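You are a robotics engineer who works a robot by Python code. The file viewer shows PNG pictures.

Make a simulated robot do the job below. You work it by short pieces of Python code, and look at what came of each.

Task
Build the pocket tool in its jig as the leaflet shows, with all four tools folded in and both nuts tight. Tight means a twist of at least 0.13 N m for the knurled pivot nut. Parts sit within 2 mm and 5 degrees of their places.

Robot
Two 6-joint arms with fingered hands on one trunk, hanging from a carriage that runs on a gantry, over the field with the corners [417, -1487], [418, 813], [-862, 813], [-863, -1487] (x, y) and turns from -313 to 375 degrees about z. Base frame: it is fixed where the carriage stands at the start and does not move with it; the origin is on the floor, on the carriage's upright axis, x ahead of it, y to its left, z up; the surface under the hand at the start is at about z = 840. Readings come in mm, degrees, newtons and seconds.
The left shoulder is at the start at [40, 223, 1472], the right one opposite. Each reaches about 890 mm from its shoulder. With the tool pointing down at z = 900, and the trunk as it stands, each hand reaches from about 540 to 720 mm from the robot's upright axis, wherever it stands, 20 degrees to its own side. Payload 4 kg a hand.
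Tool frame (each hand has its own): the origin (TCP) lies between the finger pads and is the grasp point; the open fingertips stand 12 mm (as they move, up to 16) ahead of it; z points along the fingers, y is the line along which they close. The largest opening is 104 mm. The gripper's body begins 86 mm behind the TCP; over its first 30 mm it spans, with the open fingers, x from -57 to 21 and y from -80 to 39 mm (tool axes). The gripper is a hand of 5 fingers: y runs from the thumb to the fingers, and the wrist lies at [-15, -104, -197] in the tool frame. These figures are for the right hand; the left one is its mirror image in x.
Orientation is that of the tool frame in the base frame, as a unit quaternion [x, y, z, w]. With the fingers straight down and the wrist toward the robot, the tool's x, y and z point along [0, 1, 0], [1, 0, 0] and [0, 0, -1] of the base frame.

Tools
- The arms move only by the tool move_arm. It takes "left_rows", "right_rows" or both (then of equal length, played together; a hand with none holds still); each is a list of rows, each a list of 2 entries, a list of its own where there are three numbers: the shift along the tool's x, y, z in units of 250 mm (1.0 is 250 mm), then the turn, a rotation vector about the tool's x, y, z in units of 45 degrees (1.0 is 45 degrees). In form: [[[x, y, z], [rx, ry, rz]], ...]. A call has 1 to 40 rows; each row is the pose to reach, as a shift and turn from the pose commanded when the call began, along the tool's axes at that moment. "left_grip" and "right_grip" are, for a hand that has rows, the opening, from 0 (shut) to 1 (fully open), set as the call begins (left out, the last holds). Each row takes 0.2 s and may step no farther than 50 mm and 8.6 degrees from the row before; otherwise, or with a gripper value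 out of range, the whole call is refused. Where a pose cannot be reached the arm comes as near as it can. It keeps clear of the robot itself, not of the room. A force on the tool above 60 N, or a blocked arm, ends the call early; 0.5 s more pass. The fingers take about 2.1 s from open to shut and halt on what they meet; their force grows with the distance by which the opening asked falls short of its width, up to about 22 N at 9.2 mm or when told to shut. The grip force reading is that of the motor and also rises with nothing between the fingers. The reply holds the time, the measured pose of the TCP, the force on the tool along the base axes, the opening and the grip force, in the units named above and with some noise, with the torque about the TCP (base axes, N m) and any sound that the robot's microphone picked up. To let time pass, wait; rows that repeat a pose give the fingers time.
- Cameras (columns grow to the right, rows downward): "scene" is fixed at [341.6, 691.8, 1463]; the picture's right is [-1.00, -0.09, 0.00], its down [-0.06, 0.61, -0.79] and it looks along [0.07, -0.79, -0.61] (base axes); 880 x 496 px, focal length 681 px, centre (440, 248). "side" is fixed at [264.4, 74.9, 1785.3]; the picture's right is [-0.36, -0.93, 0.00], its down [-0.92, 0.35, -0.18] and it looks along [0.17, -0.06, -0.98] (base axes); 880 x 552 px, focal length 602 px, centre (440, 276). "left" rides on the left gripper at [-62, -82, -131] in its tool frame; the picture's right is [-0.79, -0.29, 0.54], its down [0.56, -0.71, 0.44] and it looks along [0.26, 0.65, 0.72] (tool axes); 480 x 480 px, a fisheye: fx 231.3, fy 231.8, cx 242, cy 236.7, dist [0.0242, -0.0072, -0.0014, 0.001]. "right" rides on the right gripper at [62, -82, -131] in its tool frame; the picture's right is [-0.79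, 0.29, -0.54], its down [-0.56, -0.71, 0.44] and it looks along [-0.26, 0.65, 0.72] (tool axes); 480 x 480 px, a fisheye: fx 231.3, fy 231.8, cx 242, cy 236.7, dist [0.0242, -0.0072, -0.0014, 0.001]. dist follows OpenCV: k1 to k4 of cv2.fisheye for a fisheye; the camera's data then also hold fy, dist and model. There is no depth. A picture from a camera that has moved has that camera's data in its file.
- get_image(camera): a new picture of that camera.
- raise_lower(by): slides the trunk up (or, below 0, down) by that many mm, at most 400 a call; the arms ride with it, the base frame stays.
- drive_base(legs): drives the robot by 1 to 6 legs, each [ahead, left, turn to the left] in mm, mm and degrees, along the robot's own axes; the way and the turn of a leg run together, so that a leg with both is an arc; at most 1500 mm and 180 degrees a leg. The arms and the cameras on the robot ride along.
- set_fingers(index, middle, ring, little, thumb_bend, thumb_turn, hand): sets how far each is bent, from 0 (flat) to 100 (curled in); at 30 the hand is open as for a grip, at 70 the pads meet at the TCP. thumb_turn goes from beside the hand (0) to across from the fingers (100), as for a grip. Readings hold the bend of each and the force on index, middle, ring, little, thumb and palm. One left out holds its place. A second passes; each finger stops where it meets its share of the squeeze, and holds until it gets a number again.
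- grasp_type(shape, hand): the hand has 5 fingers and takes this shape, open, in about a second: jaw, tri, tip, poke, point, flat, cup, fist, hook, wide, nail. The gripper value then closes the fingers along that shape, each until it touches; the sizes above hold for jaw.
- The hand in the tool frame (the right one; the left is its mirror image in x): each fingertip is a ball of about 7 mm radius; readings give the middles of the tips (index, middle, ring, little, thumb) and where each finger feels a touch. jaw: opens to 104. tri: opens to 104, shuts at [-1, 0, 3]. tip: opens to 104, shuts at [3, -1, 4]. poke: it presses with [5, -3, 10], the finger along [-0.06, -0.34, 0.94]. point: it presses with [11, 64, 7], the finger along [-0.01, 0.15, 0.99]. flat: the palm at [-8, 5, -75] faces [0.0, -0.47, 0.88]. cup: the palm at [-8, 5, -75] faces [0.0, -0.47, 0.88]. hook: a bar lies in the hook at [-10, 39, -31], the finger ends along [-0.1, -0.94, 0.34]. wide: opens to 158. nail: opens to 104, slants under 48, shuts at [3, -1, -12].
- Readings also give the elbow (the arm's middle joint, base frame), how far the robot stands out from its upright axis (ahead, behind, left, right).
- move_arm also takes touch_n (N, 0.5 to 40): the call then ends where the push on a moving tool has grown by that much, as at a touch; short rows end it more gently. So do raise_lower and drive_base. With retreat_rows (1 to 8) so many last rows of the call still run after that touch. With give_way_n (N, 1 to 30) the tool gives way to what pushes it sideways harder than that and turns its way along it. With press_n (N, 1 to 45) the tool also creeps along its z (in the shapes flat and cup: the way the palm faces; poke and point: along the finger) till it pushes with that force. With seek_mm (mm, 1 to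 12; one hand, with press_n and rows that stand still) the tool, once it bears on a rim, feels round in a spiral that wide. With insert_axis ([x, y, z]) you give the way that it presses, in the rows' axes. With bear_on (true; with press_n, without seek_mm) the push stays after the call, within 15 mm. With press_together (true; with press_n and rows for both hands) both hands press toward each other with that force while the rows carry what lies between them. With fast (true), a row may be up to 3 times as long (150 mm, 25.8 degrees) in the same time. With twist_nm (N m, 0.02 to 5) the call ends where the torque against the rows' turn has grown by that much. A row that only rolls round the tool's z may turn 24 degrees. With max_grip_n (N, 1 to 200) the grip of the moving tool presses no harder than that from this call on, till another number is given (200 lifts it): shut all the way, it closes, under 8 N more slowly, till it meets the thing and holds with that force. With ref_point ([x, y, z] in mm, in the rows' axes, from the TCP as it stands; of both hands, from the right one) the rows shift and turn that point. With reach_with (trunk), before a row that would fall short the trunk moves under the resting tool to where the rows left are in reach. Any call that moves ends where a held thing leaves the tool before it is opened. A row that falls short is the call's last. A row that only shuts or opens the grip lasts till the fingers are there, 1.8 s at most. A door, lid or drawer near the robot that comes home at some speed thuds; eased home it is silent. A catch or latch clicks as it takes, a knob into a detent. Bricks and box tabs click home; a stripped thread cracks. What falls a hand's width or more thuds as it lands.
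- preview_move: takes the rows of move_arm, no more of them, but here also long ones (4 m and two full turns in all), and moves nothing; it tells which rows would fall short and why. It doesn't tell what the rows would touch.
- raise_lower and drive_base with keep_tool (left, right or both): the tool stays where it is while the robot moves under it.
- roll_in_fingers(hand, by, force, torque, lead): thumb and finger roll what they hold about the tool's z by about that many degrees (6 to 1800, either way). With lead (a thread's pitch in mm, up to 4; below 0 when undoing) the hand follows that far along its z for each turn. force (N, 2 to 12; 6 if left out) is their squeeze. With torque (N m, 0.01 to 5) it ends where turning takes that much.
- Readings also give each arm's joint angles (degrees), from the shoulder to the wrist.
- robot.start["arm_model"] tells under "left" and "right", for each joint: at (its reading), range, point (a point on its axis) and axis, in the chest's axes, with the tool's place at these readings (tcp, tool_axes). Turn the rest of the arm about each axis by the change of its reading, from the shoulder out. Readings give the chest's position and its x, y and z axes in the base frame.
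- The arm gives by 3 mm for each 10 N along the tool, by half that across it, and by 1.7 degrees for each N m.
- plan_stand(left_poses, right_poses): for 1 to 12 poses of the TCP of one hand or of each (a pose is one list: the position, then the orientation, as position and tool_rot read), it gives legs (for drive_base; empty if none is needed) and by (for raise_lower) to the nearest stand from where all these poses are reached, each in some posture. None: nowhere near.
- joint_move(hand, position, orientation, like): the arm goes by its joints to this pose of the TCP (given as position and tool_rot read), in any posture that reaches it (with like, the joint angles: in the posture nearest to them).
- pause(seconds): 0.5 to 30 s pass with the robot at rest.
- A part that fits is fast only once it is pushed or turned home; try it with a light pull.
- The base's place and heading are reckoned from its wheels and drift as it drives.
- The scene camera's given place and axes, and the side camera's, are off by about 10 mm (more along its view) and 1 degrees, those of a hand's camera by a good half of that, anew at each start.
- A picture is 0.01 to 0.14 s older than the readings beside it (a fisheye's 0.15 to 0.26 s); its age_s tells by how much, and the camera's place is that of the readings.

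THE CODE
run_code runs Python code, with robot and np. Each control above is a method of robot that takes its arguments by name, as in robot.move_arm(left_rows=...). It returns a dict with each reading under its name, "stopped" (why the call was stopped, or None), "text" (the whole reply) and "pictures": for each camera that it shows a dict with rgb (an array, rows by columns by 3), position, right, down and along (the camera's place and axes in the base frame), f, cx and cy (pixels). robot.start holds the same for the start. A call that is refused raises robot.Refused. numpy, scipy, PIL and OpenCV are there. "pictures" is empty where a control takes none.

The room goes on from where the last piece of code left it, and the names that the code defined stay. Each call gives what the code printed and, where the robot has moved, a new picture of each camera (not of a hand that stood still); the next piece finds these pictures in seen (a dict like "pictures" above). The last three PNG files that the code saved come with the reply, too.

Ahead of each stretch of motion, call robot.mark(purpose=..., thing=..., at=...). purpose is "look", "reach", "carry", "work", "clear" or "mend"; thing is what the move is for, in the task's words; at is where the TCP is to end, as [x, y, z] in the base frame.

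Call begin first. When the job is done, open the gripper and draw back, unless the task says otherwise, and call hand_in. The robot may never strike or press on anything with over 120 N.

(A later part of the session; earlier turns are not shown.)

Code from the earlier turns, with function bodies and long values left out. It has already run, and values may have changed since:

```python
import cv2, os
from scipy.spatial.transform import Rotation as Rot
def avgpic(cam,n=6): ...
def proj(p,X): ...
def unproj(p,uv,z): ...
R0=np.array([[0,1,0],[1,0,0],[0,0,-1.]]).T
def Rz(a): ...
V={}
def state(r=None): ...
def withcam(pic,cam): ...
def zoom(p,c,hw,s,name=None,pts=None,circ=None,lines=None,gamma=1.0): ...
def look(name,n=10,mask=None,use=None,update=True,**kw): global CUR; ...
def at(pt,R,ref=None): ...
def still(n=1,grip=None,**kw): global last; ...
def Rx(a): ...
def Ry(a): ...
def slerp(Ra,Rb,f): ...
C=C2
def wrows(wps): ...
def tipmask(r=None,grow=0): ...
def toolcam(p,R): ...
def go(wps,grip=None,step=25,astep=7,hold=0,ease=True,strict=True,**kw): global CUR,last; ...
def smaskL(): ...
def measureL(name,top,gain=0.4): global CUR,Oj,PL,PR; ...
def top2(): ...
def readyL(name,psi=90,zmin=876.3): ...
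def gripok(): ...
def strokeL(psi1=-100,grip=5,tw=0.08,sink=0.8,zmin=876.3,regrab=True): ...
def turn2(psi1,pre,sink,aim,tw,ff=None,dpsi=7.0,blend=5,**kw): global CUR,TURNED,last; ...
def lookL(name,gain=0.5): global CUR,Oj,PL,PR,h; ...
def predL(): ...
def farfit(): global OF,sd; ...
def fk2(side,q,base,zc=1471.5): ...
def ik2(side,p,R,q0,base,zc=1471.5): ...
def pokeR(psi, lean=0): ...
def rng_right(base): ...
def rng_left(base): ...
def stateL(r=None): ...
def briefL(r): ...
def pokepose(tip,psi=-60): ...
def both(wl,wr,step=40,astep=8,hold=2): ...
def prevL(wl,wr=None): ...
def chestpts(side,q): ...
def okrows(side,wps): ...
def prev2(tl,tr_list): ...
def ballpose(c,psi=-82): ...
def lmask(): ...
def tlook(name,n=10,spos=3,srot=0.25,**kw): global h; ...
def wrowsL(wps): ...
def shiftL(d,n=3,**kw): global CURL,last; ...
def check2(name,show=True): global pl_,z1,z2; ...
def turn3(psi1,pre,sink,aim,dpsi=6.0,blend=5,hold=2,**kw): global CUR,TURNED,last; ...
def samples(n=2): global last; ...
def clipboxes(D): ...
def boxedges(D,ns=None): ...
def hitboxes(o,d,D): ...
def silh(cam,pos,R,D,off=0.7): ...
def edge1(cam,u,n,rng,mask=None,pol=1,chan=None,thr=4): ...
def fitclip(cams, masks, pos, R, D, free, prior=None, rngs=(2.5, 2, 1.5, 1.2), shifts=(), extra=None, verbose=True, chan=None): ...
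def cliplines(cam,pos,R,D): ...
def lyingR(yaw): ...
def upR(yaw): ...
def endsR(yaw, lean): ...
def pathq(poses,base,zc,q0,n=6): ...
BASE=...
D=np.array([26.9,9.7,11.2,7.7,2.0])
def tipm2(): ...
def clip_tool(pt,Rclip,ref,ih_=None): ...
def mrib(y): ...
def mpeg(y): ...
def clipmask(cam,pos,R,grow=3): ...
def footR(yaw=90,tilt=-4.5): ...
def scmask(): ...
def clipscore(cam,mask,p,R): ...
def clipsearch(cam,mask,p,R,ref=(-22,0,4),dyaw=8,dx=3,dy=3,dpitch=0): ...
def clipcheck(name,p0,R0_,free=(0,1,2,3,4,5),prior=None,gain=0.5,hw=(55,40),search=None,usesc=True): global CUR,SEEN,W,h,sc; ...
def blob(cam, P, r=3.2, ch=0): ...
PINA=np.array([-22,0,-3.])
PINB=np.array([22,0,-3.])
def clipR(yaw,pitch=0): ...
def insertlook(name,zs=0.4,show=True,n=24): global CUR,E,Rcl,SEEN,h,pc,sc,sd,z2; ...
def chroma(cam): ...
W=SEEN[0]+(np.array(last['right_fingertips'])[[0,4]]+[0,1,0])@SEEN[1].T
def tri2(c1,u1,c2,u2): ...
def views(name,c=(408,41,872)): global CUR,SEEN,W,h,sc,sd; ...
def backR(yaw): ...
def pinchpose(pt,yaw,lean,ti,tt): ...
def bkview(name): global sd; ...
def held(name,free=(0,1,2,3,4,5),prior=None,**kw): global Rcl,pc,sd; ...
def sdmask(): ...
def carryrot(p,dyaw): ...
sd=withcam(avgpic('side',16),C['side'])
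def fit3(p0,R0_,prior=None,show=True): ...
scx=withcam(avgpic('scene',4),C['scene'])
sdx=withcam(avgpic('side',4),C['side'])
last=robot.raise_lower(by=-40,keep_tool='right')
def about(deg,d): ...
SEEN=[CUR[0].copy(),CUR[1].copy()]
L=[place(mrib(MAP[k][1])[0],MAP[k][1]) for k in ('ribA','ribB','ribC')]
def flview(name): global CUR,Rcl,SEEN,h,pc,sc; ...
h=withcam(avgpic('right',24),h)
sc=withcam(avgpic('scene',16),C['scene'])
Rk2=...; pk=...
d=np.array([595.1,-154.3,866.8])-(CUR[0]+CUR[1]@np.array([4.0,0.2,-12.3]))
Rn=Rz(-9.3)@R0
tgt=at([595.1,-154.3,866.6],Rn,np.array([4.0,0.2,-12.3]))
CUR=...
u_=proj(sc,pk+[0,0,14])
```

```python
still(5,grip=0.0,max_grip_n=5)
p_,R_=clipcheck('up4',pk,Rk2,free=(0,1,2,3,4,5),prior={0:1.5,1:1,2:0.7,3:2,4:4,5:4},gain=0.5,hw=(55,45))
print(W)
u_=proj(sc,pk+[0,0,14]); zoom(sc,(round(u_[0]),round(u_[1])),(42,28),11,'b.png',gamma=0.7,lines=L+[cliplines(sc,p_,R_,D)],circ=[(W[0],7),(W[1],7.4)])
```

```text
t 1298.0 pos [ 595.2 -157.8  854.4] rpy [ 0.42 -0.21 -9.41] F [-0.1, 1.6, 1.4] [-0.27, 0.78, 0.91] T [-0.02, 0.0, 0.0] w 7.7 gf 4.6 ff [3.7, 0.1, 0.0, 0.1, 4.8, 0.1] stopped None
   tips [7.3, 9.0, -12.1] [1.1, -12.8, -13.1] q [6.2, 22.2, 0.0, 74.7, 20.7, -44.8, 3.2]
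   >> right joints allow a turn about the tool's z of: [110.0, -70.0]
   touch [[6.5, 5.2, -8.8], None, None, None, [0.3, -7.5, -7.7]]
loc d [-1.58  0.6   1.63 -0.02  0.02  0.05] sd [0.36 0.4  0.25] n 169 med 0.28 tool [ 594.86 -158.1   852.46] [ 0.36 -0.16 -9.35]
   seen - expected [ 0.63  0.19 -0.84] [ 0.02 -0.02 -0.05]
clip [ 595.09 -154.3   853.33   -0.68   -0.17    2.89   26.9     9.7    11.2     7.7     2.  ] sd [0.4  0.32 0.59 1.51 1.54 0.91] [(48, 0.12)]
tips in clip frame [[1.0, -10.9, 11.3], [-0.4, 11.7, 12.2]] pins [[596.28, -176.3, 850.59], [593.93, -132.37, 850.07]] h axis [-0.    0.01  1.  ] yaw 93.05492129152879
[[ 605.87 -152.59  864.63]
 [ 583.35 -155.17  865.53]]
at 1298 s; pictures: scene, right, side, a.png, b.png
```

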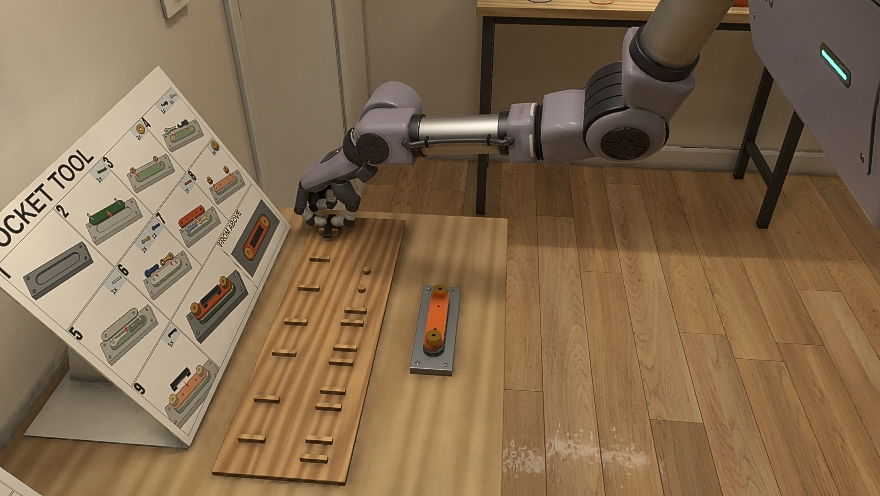

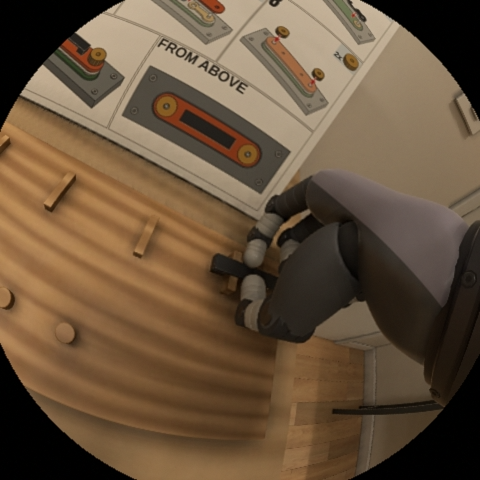

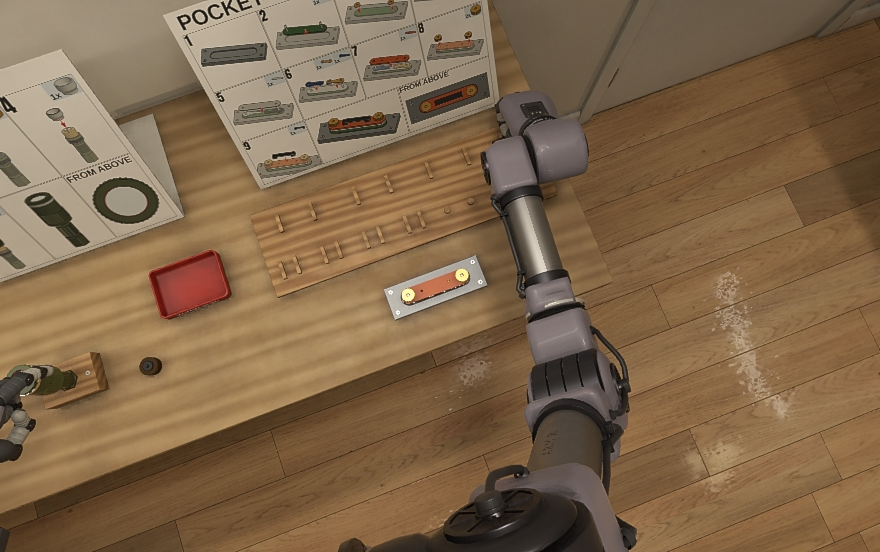

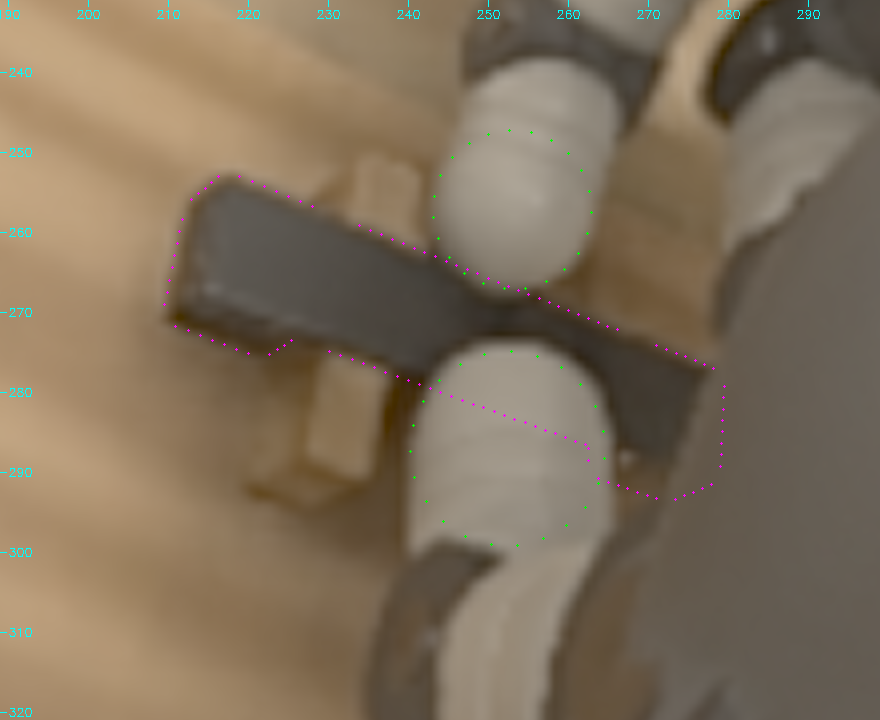

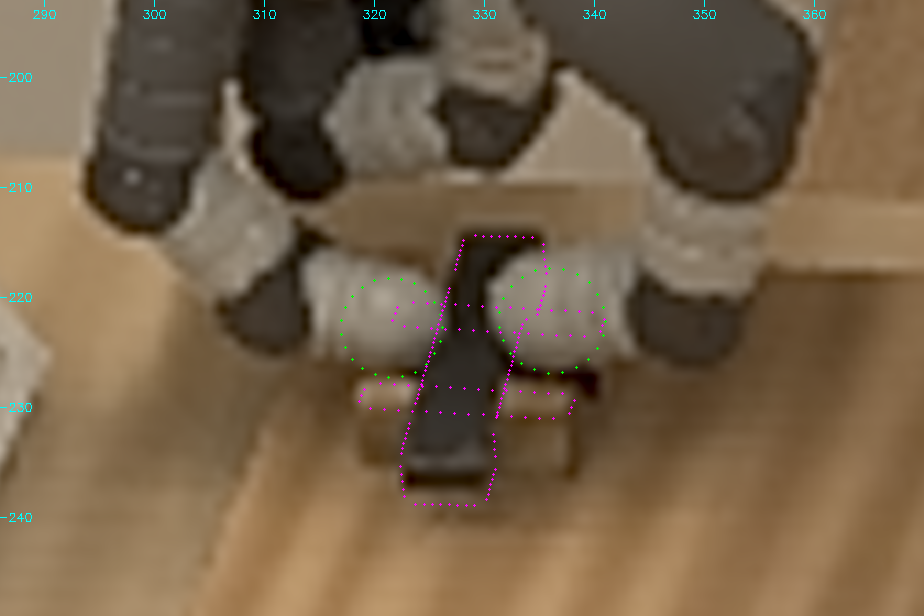

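```python
ih=(SEEN[1].T@(p_-SEEN[0]),SEEN[1].T@R_)
robot.mark(purpose='carry',thing='clip',at=np.round(CUR[0]+[0,0,15]).tolist())
go([(CUR[0]+[0,0,15],CUR[1])],step=4,hold=3,strict=False); print(last.get('right_touch'))
pc,Rcl=CUR[0]+CUR[1]@ih[0],CUR[1]@ih[1]
p_,R_=clipcheck('up5',pc,Rcl,free=(0,1,2,3,4,5),prior={0:1.5,1:1,2:1.5,3:4,4:5,5:6},gain=0.5,hw=(55,45),search=dict(ref=(0,0,4),dyaw=8,dx=1,dy=1.5))
u_=proj(sc,pc+[0,0,8]); zoom(sc,(round(u_[0]),round(u_[1])),(42,28),11,'b.png',gamma=0.7,lines=[cliplines(sc,p_,R_,D)],circ=[(W[0],7),(W[1],7.4)])
```

```text
t 1299.7 pos [ 594.5 -157.5  867.5] rpy [ 0.42 -0.21 -9.41] F [0.8, -0.1, -0.8] [0.03, 0.34, -0.29] T [-0.03, 0.05, -0.02] w 7.3 gf 3.3 ff [2.6, 0.0, 0.0, 0.0, 2.1, 0.0] stopped None
   tips [7.3, 9.0, -12.1] [-0.4, -11.6, -12.0] q [5.4, 23.1, 0.0, 77.9, 20.7, -47.1, 4.5]
   >> right joints allow a turn about the tool's z of: [120.0, -70.0]
[[4.5, 3.9, -8.4], None, None, None, [4.2, -7.0, -5.9]]
loc d [-0.28  0.12  1.46 -0.02  0.   -0.  ] sd [0.38 0.43 0.27] n 181 med 0.31 tool [ 594.62 -158.53  866.31] [ 0.4  -0.07 -9.4 ]
   seen - expected [ 0.07 -0.34 -1.57] [ 0.06  0.07 -0.06]
clip [ 594.38 -154.37  867.94   -0.68   -2.67   -1.66   26.9     9.7    11.2     7.7     2.  ] sd [0.63 0.44 1.02 2.32 2.9  1.32] [(42, 0.14)]
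tips in clip frame [[0.6, -11.8, 10.0], [-2.7, 9.9, 10.8]] pins [[595.44, -176.42, 865.53], [593.62, -132.47, 864.37]] h axis [-0.05  0.02  1.  ] yaw 92.3676293454933
at 1300 s; pictures: scene, right, side, a.png, b.png
```

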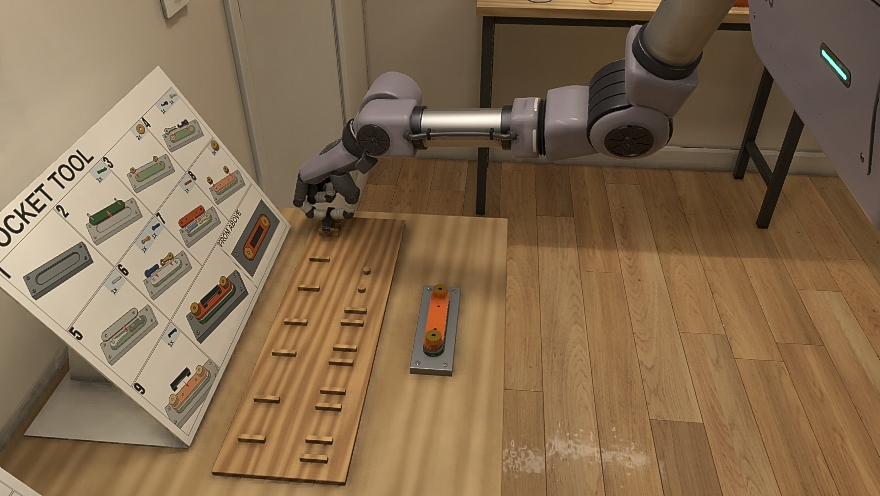

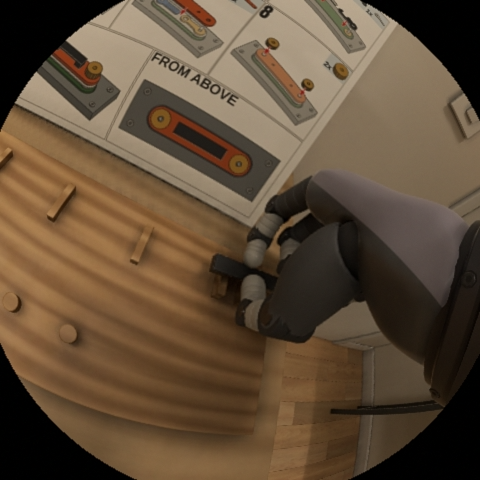

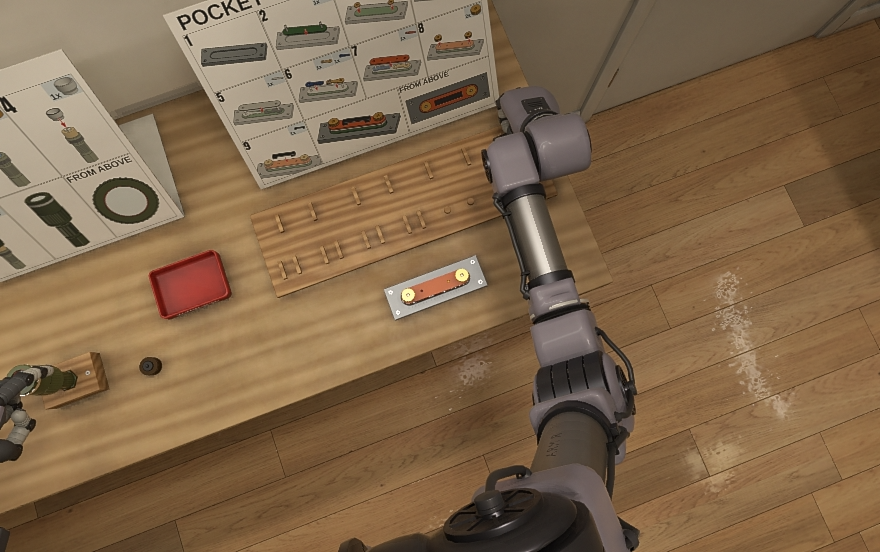

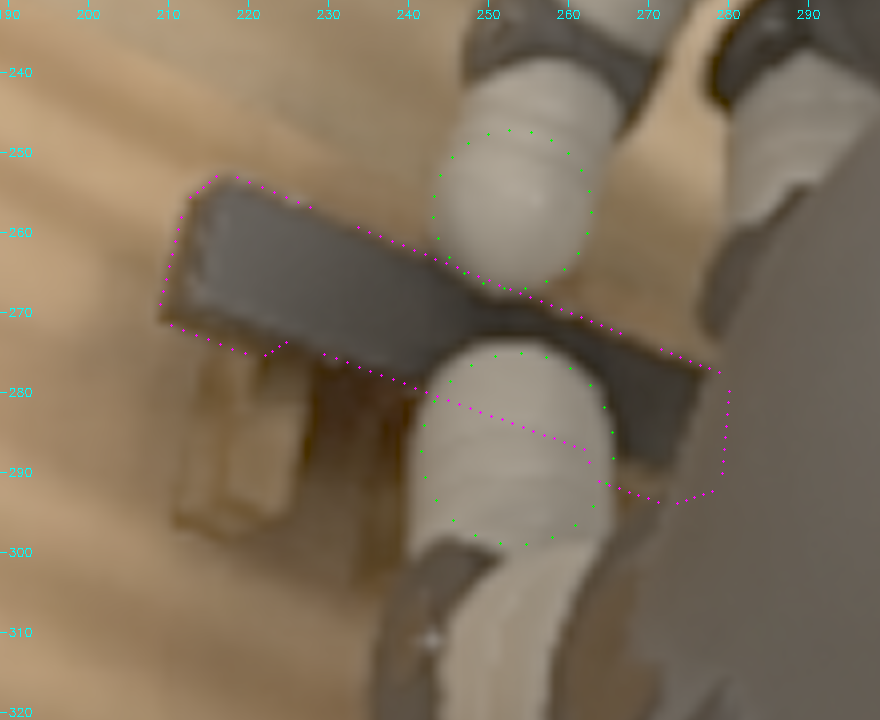

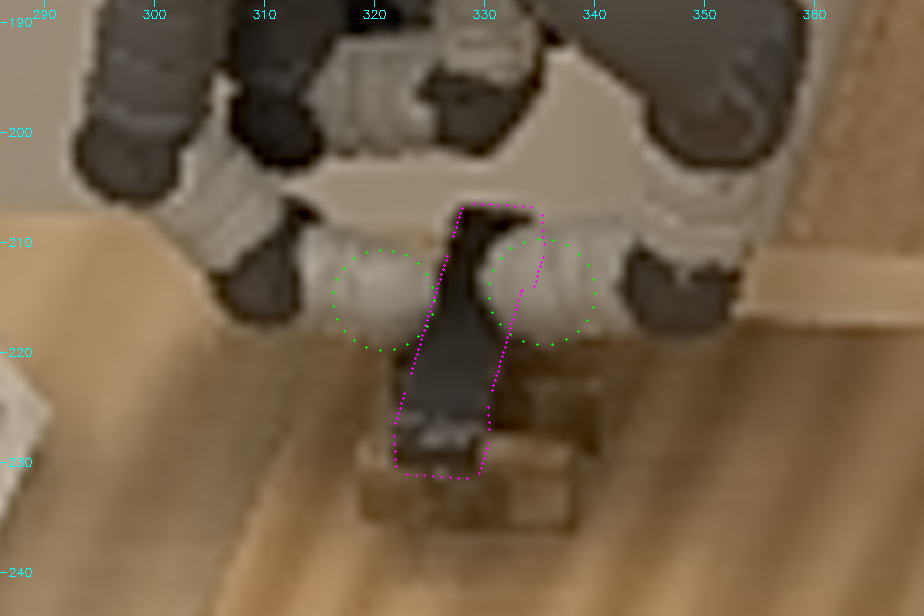

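```python
ih=(SEEN[1].T@(p_-SEEN[0]),SEEN[1].T@Rz(0.3)@Ry(1.3)@Rx(0.7)@R_)
HO=[]
for nm in ('bk1','bk2','bk3','bk4','bk5','bk6','bk7','bk8','bk13','bk14','bk17'):
    c=withcam(V[nm],C[nm]); o=[]
    for P_ in ([407.6,20.9,864.95],[408.0,64.9,864.95]):
        u_=blob(c,np.array(P_),r=3.4,ch=0); o+=list(unproj(c,u_,864.95)[:2])
    HO.append(o); print(nm,np.round(o,2))
for c in (scx,sdx):
    print([np.round(unproj(c,blob(c,np.array(P_),r=2.0),864.95),2)[:2].tolist() for P_ in ([407.6,20.9,864.95],[408.0,64.9,864.95])])
tgt=clip_tool([407.8,42.9,888],upR(89.5),np.zeros(3))
wps=[(CUR[0]+[-14,16,14],CUR[1]),(tgt[0]+[45,-20,4],slerp(CUR[1],tgt[1],0.8)),tgt]
o,w=pathq([tuple(CUR)]+wps+[(tgt[0]-[0,0,24],tgt[1])],BASE,1432,last['right_joint angles']); print(w,np.array(o))
r=robot.preview_move(right_rows=wrows(wps+[(tgt[0]-[0,0,24],tgt[1])])); print(r['text'])
```

```text
bk1 [407.59  23.03 407.95  65.54]
bk2 [408.27  21.55 408.16  64.41]
bk3 [407.71  21.64 407.8   64.59]
bk4 [407.16  21.75 407.95  64.73]
bk5 [407.57  21.78 407.89  64.81]
bk6 [407.5   21.84 408.15  64.84]
bk7 [409.27  20.86 408.1   64.47]
bk8 [408.9   20.86 407.93  64.53]
bk13 [407.93  21.94 408.26  65.43]
bk14 [407.8   22.03 408.2   65.39]
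bk17 [407.99  20.24 408.11  63.78]
[[407.62, 21.18], [408.0, 64.74]]
[[408.81, 19.98], [408.04, 64.84]]
9.740857373247732e-12 [[  5.73  23.13   0.    77.56  20.92 -47.21   4.27]
 [  1.78  23.06   0.    84.96  18.69 -50.24   7.9 ]
 [-20.42  -0.78   0.   112.98  -7.19 -57.28  12.36]
 [-27.68  -5.73   0.   116.98 -10.48 -54.08  10.76]
 [-27.25  -5.16   0.   112.11 -10.83 -49.76  12.15]]
every row is in reach
right fingertips at the last pose, as now bent (base frame): [[418.0, 43.0, 875.0], [402.0, 28.0, 917.0], [397.0, 12.0, 924.0], [391.0, -2.0, 930.0], [396.0, 41.0, 877.0]]
at 1300 s; pictures: scene, side
```

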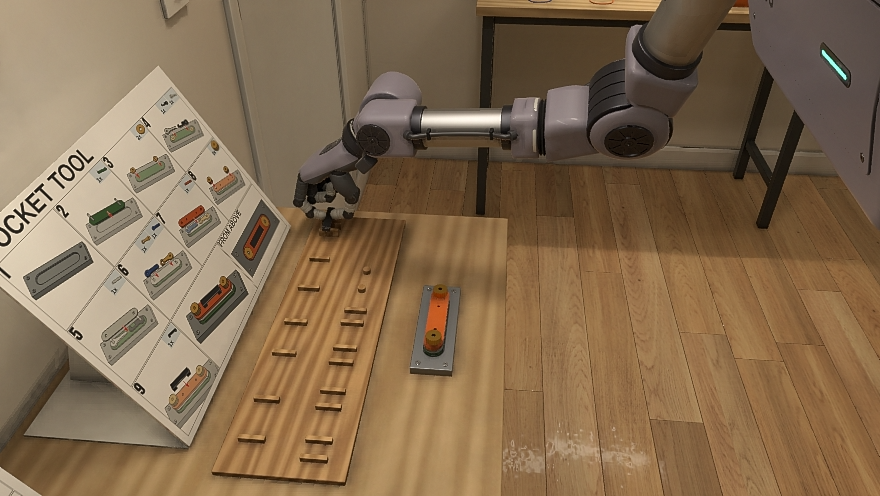

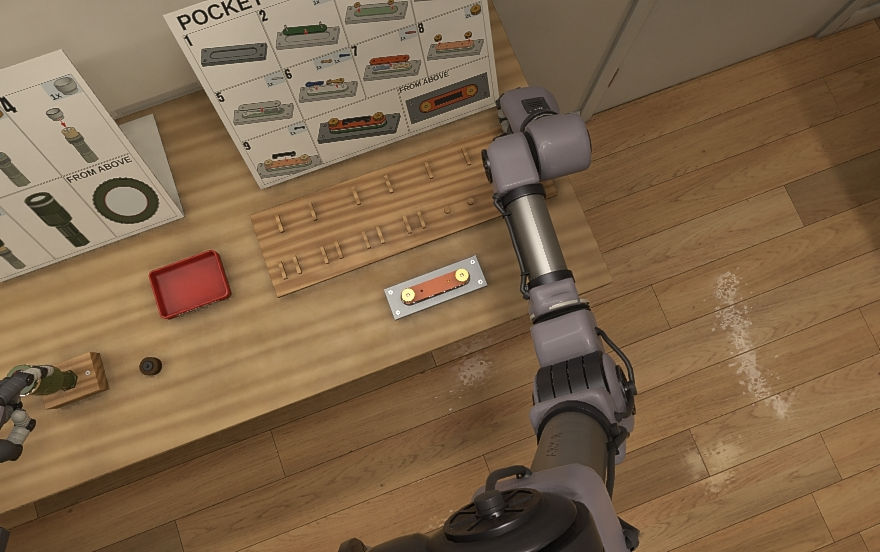

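```python
robot.mark(purpose='carry',thing='clip',at=np.round(tgt[0]-[0,0,23]).tolist())
go(wps,step=17,hold=0,strict=False); print(last.get('right_touch'))
def nailmask(cam):
    m=np.zeros(cam['rgb'].shape[:2],np.uint8); T=np.array(last['right_fingertips'])+[0,1,0]
    Wp=lambda t:SEEN[0]+SEEN[1]@np.array(t,float)
    def cap(a,b,r):
        for f in np.linspace(0,1,9):
            P_=Wp(a+(np.array(b)-a)*f); d=P_-cam['position']; n=np.cross(d,[0.1,0.2,1.]); n/=np.linalg.norm(n); u0=proj(cam,P_); rr=np.linalg.norm(proj(cam,P_+r*n)-u0)
            cv2.circle(m,(int(round(u0[0])),int(round(u0[1]))),int(np.ceil(rr+1)),1,-1)
    cap(T[0],T[0]+[1,18,-2],7.3); cap(T[4],T[4]+[0,-24,-2],8.2); cap(T[4]+[0,-24,-2],T[4]+[0,-24,-25],9)
    return m>0
TB=np.zeros((480,480),np.uint8); cv2.fillPoly(TB,[np.array([(276,255),(277,268),(270,288),(262,300),(262,340),(330,340),(330,230),(280,230)])],1); TB=TB>0
def ilook(name,prior=None,n=24):
    global h,sc,sd,CUR,SEEN,pc,Rcl,W
    E=[CUR[0].copy(),CUR[1].copy()]; pc,Rcl=CUR[0]+CUR[1]@ih[0],CUR[1]@ih[1]
    h=look(name,n,tipmask()|clipmask(toolcam(*CUR),pc,Rcl,5),spos=3,srot=0.2,search=False); SEEN=[CUR[0].copy(),CUR[1].copy()]
    pc,Rcl=CUR[0]+CUR[1]@ih[0],CUR[1]@ih[1]; CUR=E
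    W=SEEN[0]+(np.array(last['right_fingertips'])[[0,4]]+[0,1,0])@SEEN[1].T
    sc=withcam(avgpic('scene',n),C['scene']); sd=withcam(avgpic('side',n),C['side'])
    p,R,_=fitclip([h],[nailmask(h)|TB],pc,Rcl,D,[0,1,2,3,4,5],rngs=(2.5,2,1.5,1.2),prior=prior or {2:0.5,3:1.5,4:2})
    print('pins',np.round(p+np.array([PINA,PINB])@R.T,2).tolist(),'h',R[:,2],'yaw',np.degrees(np.arctan2(R[1,0],R[0,0])),'tips',np.round((W-p)@R,1).tolist())
    HL=[np.array(c_)+1.7*np.c_[np.cos(t_),np.sin(t_),0*t_] for c_ in HOLES]
    u=proj(sc,p); zoom(sc,(round(u[0]),round(u[1])),(32,36),12,'b.png',gamma=0.7,lines=[cliplines(sc,p,R,D)])
    u=proj(sd,p+[0,18,0]); zoom(sd,(round(u[0]),round(u[1])),(26,18),14,'c.png',gamma=0.7,lines=[cliplines(sd,p,R,D)])
    u=proj(h,p); zoom(h,(round(u[0])-8,round(u[1])),(60,36),8,'a.png',gamma=0.55,lines=[cliplines(h,p,R,D)]+HL)
    return p,R
t_=np.linspace(0,2*np.pi,9); HOLES=np.array([[407.7,20.9,864.95],[408.0,64.85,864.95]])
p_,R_=ilook('in1')
```

```text
t 1303.8 pos [406.8  38.7 887.1] rpy [  0.87   1.8  -12.17] F [-0.3, 0.2, -1.3]  T [-0.02, -0.05, 0.02] w 7.3 gf 2.7 ff [2.7, 0.0, 0.0, 0.1, 2.1, 0.0] stopped None
   tips [7.3, 9.0, -12.1] [-0.4, -11.6, -12.0] q [-27.8, -5.6, 0.0, 117.3, -10.0, -54.6, 10.4]
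   >> right joints allow a turn about the tool's z of: [10.0, -130.0]
[[4.9, 4.5, -8.3], None, None, None, [2.9, -6.3, -6.0]]
loc d [ 0.34  0.25  0.15  0.08 -0.14  0.06] sd [0.43 0.43 0.28] n 463 med 0.16 tool [406.11  37.24 887.66] [  0.67   2.01 -12.37]
   seen - expected [-1.65 -1.52  1.35] [-0.05  0.48  0.22]
clip [406.    41.75 889.43  -0.21  -2.37  -0.19  26.9    9.7   11.2    7.7    2.  ] sd [0.29 0.27 0.45 1.22 1.27 0.66] [(57, 0.13)]
pins [[405.91, 19.74, 886.53], [406.28, 63.74, 886.33]] h [-0.03  0.    1.  ] yaw 89.52249330927005 tips [[0.3, -12.1, 9.7], [-3.0, 9.6, 10.9]]
at 1304 s; pictures: scene, right, side, b.png, c.png, a.png
```

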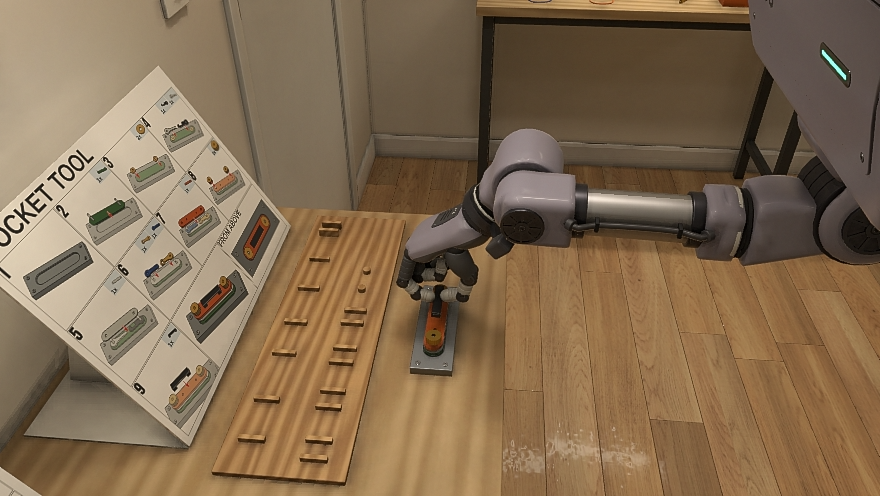

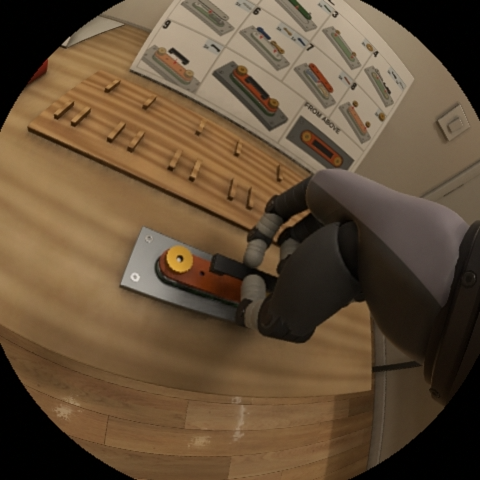

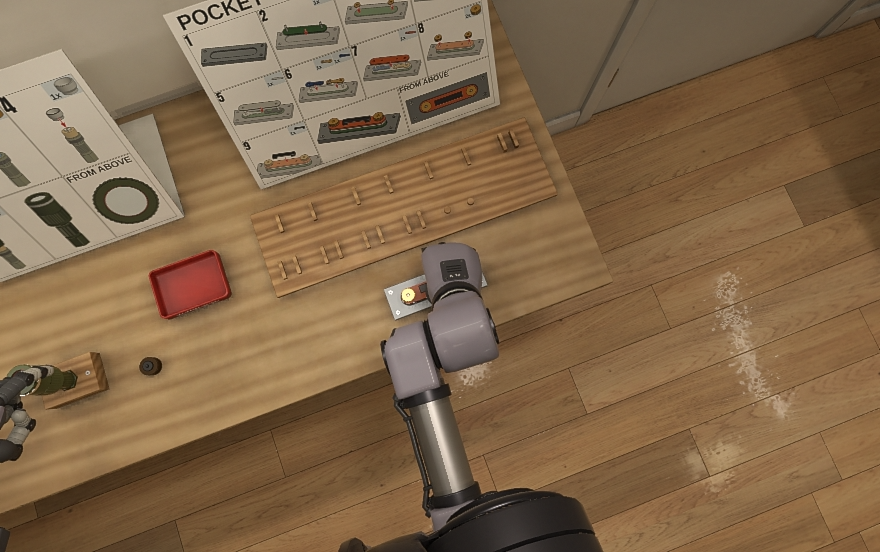

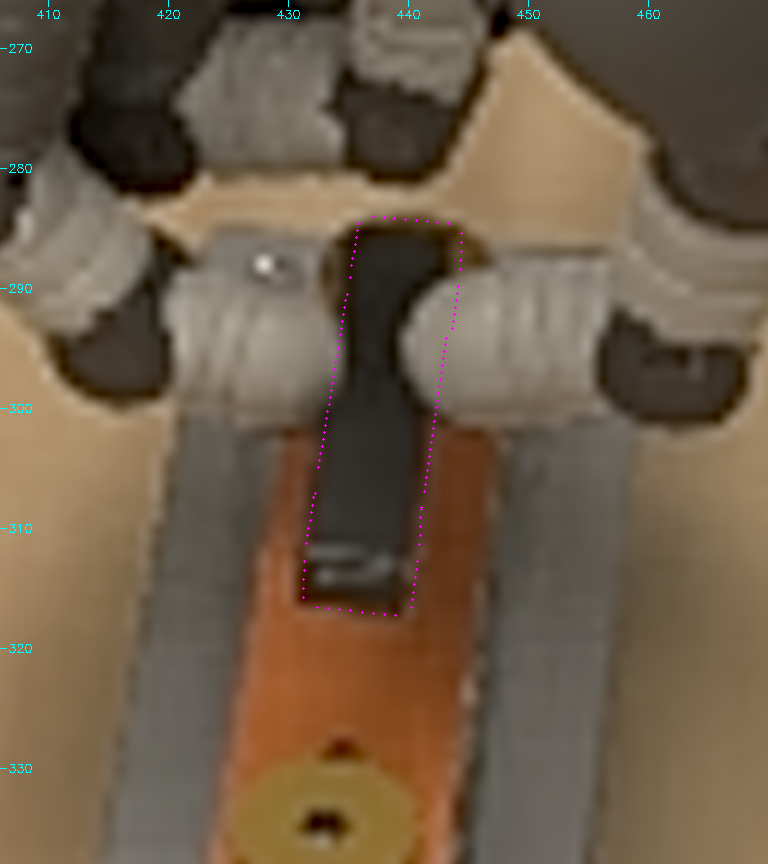

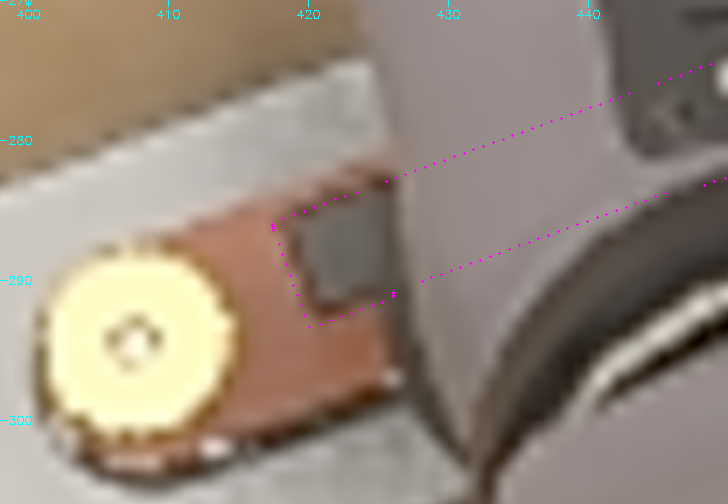

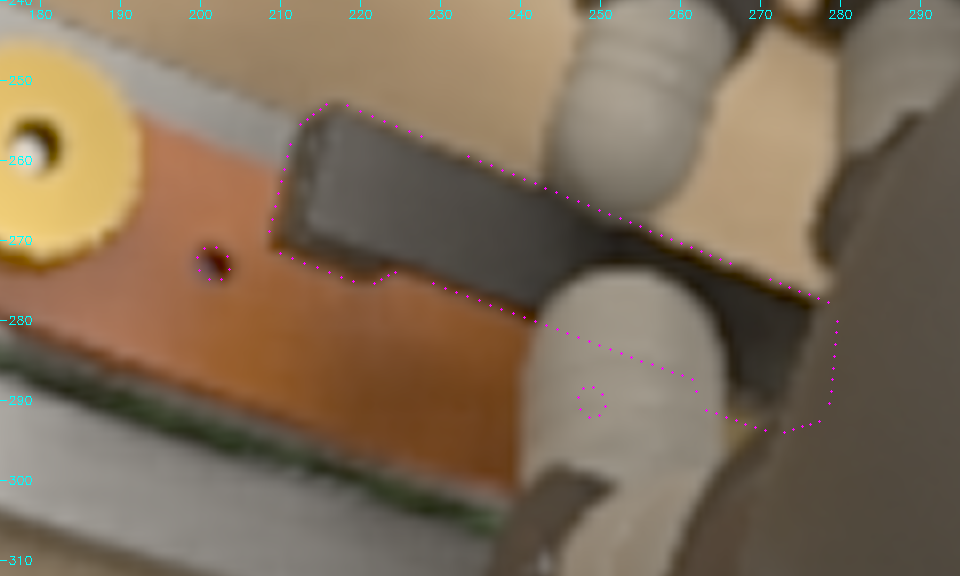

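```python
def joint(p0,R0_,prior=None,show=True,ch=0):
    m2=np.ones((552,880),np.uint8); u=proj(sd,p0+R0_@[27,0,7.7]); m2[int(u[1])-12:int(u[1])+10,int(u[0])-6:int(u[0])+5]=0
    m1=nailmask(sc).astype(np.uint8); u=proj(sc,p0+R0_@[-8,0,7.7]); 
    p,R,_=fitclip([h,sc,sd],[nailmask(h)|TB,m1>0,m2>0],p0,R0_,D,[0,1,2,3,4,5],rngs=(2,1.5,1.2),prior=prior or {3:3,4:4})
    print('pins',np.round(p+np.array([PINA,PINB])@R.T,2).tolist(),'h',R[:,2],'yaw',np.degrees(np.arctan2(R[1,0],R[0,0])),'tips',np.round((W-p)@R,1).tolist())
    if show:
        u=proj(sc,p); zoom(sc,(round(u[0]),round(u[1])),(22,28),15,'b.png',gamma=0.6,lines=[cliplines(sc,p,R,D)])
        u=proj(sd,p+[0,22,0]); zoom(sd,(round(u[0]),round(u[1])),(20,14),20,'c.png',gamma=0.7,lines=[cliplines(sd,p,R,D)])
        u=proj(h,p); zoom(h,(round(u[0])-8,round(u[1])),(50,28),10,'a.png',gamma=0.5,lines=[cliplines(h,p,R,D)])
    return p,R
p1,R1=joint(p_,R_)
print('hole by blob',unproj(h,blob(h,HOLES[1],r=3.4),864.95), unproj(sc,blob(sc,HOLES[1],r=1.8),864.95))
```

```text
clip [406.63  41.16 888.46  -0.89  -0.68  -0.29  26.9    9.7   11.2    7.7    2.  ] sd [0.17 0.12 0.22 0.53 1.3  0.31] [(57, 0.11), (66, 0.24), (23, 0.31)]
pins [[406.47, 19.1, 885.9], [407.07, 63.09, 885.02]] h [-0.04  0.02  1.  ] yaw 89.22340216750509 tips [[0.8, -11.7, 10.5], [-2.6, 10.0, 12.0]]
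hole by blob [408.01  64.64 864.95] [408.21  64.47 864.95]
at 1304 s; pictures: b.png, c.png, a.png
```

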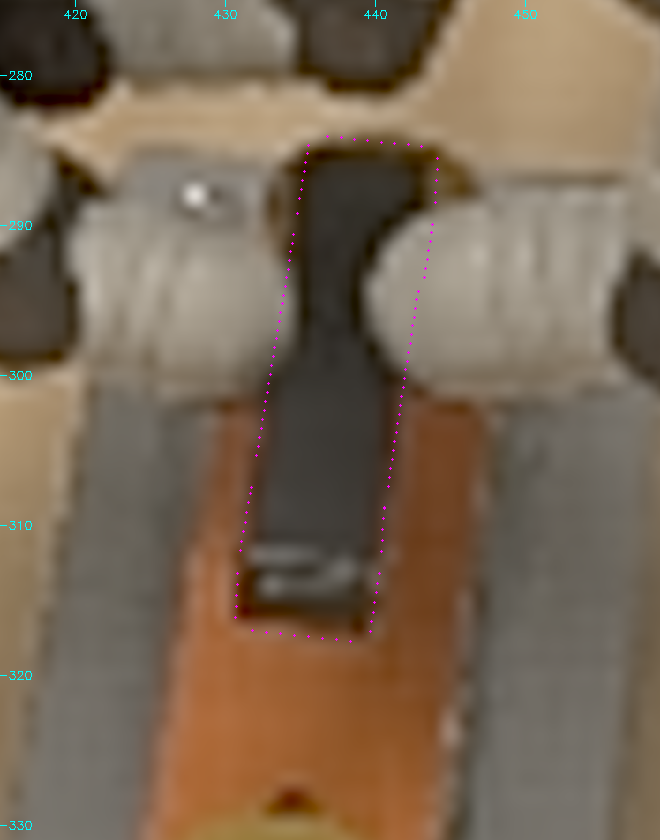

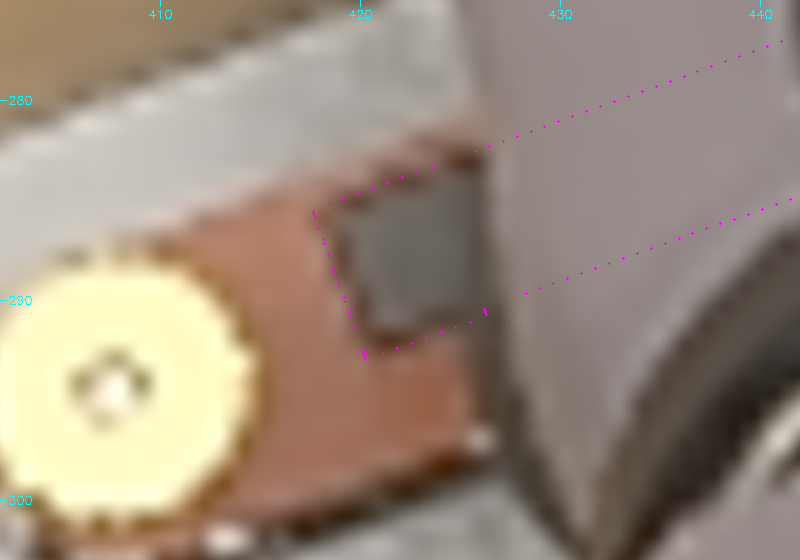

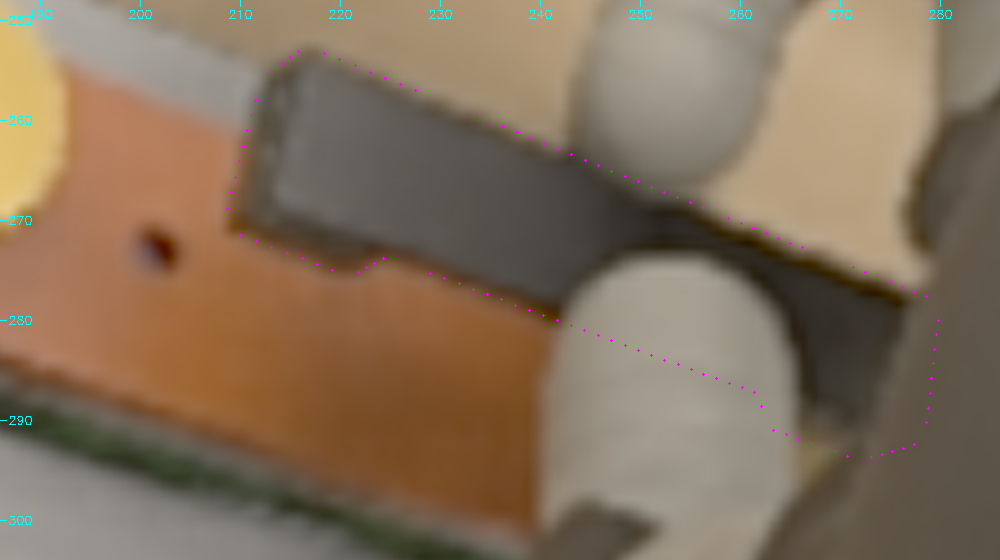

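```python
R1=Ry(0.6)@R1   # shrink the weakly measured roll
ih=(SEEN[1].T@(p1-SEEN[0]),SEEN[1].T@R1)
CUR=[CUR[0]+0.75*(SEEN[0]-CUR[0]),slerp(CUR[1],SEEN[1],0.6)]
PM_=np.array([0,0,-3.])
tgt=clip_tool([407.85,42.85,867.6],upR(89.55),PM_)
print(tgt[0]-CUR[0],np.degrees(Rot.from_matrix(tgt[1]@CUR[1].T).as_rotvec()))
go([(tgt[0]+[0,0,8],tgt[1]),tgt],step=4,hold=0,strict=False); print(last.get('right_touch'))
p_,R_=ilook('in2'); p1,R1=joint(p_,R_)
```

```text
[  0.8    1.33 -17.58] [1.14 2.16 0.39]
t 1305.3 pos [407.9  40.1 870. ] rpy [  1.22   3.88 -12.23] F [-0.1, 0.7, 0.2]  T [0.0, 0.0, 0.01] w 7.3 gf 2.8 ff [2.8, 0.0, 0.0, 0.1, 2.1, 0.0] stopped None
   tips [7.3, 9.0, -12.1] [-0.4, -11.6, -12.0] q [-26.2, -5.0, 0.0, 113.7, -9.4, -54.5, 11.1]
   >> right joints allow a turn about the tool's z of: [10.0, -130.0]
[[4.9, 4.4, -8.0], None, None, None, [2.7, -6.5, -5.3]]
loc d [ 1.02  0.   -0.38 -0.03 -0.13  0.07] sd [0.37 0.37 0.26] n 462 med 0.14 tool [407.44  39.02 870.75] [  0.95   3.9  -12.4 ]
   seen - expected [0.12 0.07 1.01] [-0.49 -0.17 -0.34]
clip [408.02  43.03 871.58  -0.03  -0.08   0.    26.9    9.7   11.2    7.7    2.  ] sd [0.3  0.28 0.49 1.33 1.8  0.71] [(39, 0.12)]
pins [[407.73, 21.01, 868.79], [408.33, 64.99, 868.38]] h [-0.    0.01  1.  ] yaw 89.22610113624317 tips [[0.7, -11.5, 10.6], [-2.7, 10.2, 11.9]]
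clip [408.16  43.55 871.06   3.62   1.26   1.78  26.9    9.7   11.2    7.7    2.  ] sd [0.22 0.14 0.24 0.47 1.87 0.29] [(39, 0.13), (50, 0.24), (21, 0.15)]
pins [[408.48, 21.75, 866.88], [407.73, 65.67, 869.26]] h [ 0.02 -0.05  1.  ] yaw 90.98068327914842 tips [[0.5, -11.2, 11.4], [-2.2, 10.6, 12.3]]
at 1305 s; pictures: scene, right, side, b.png, c.png, a.png
```

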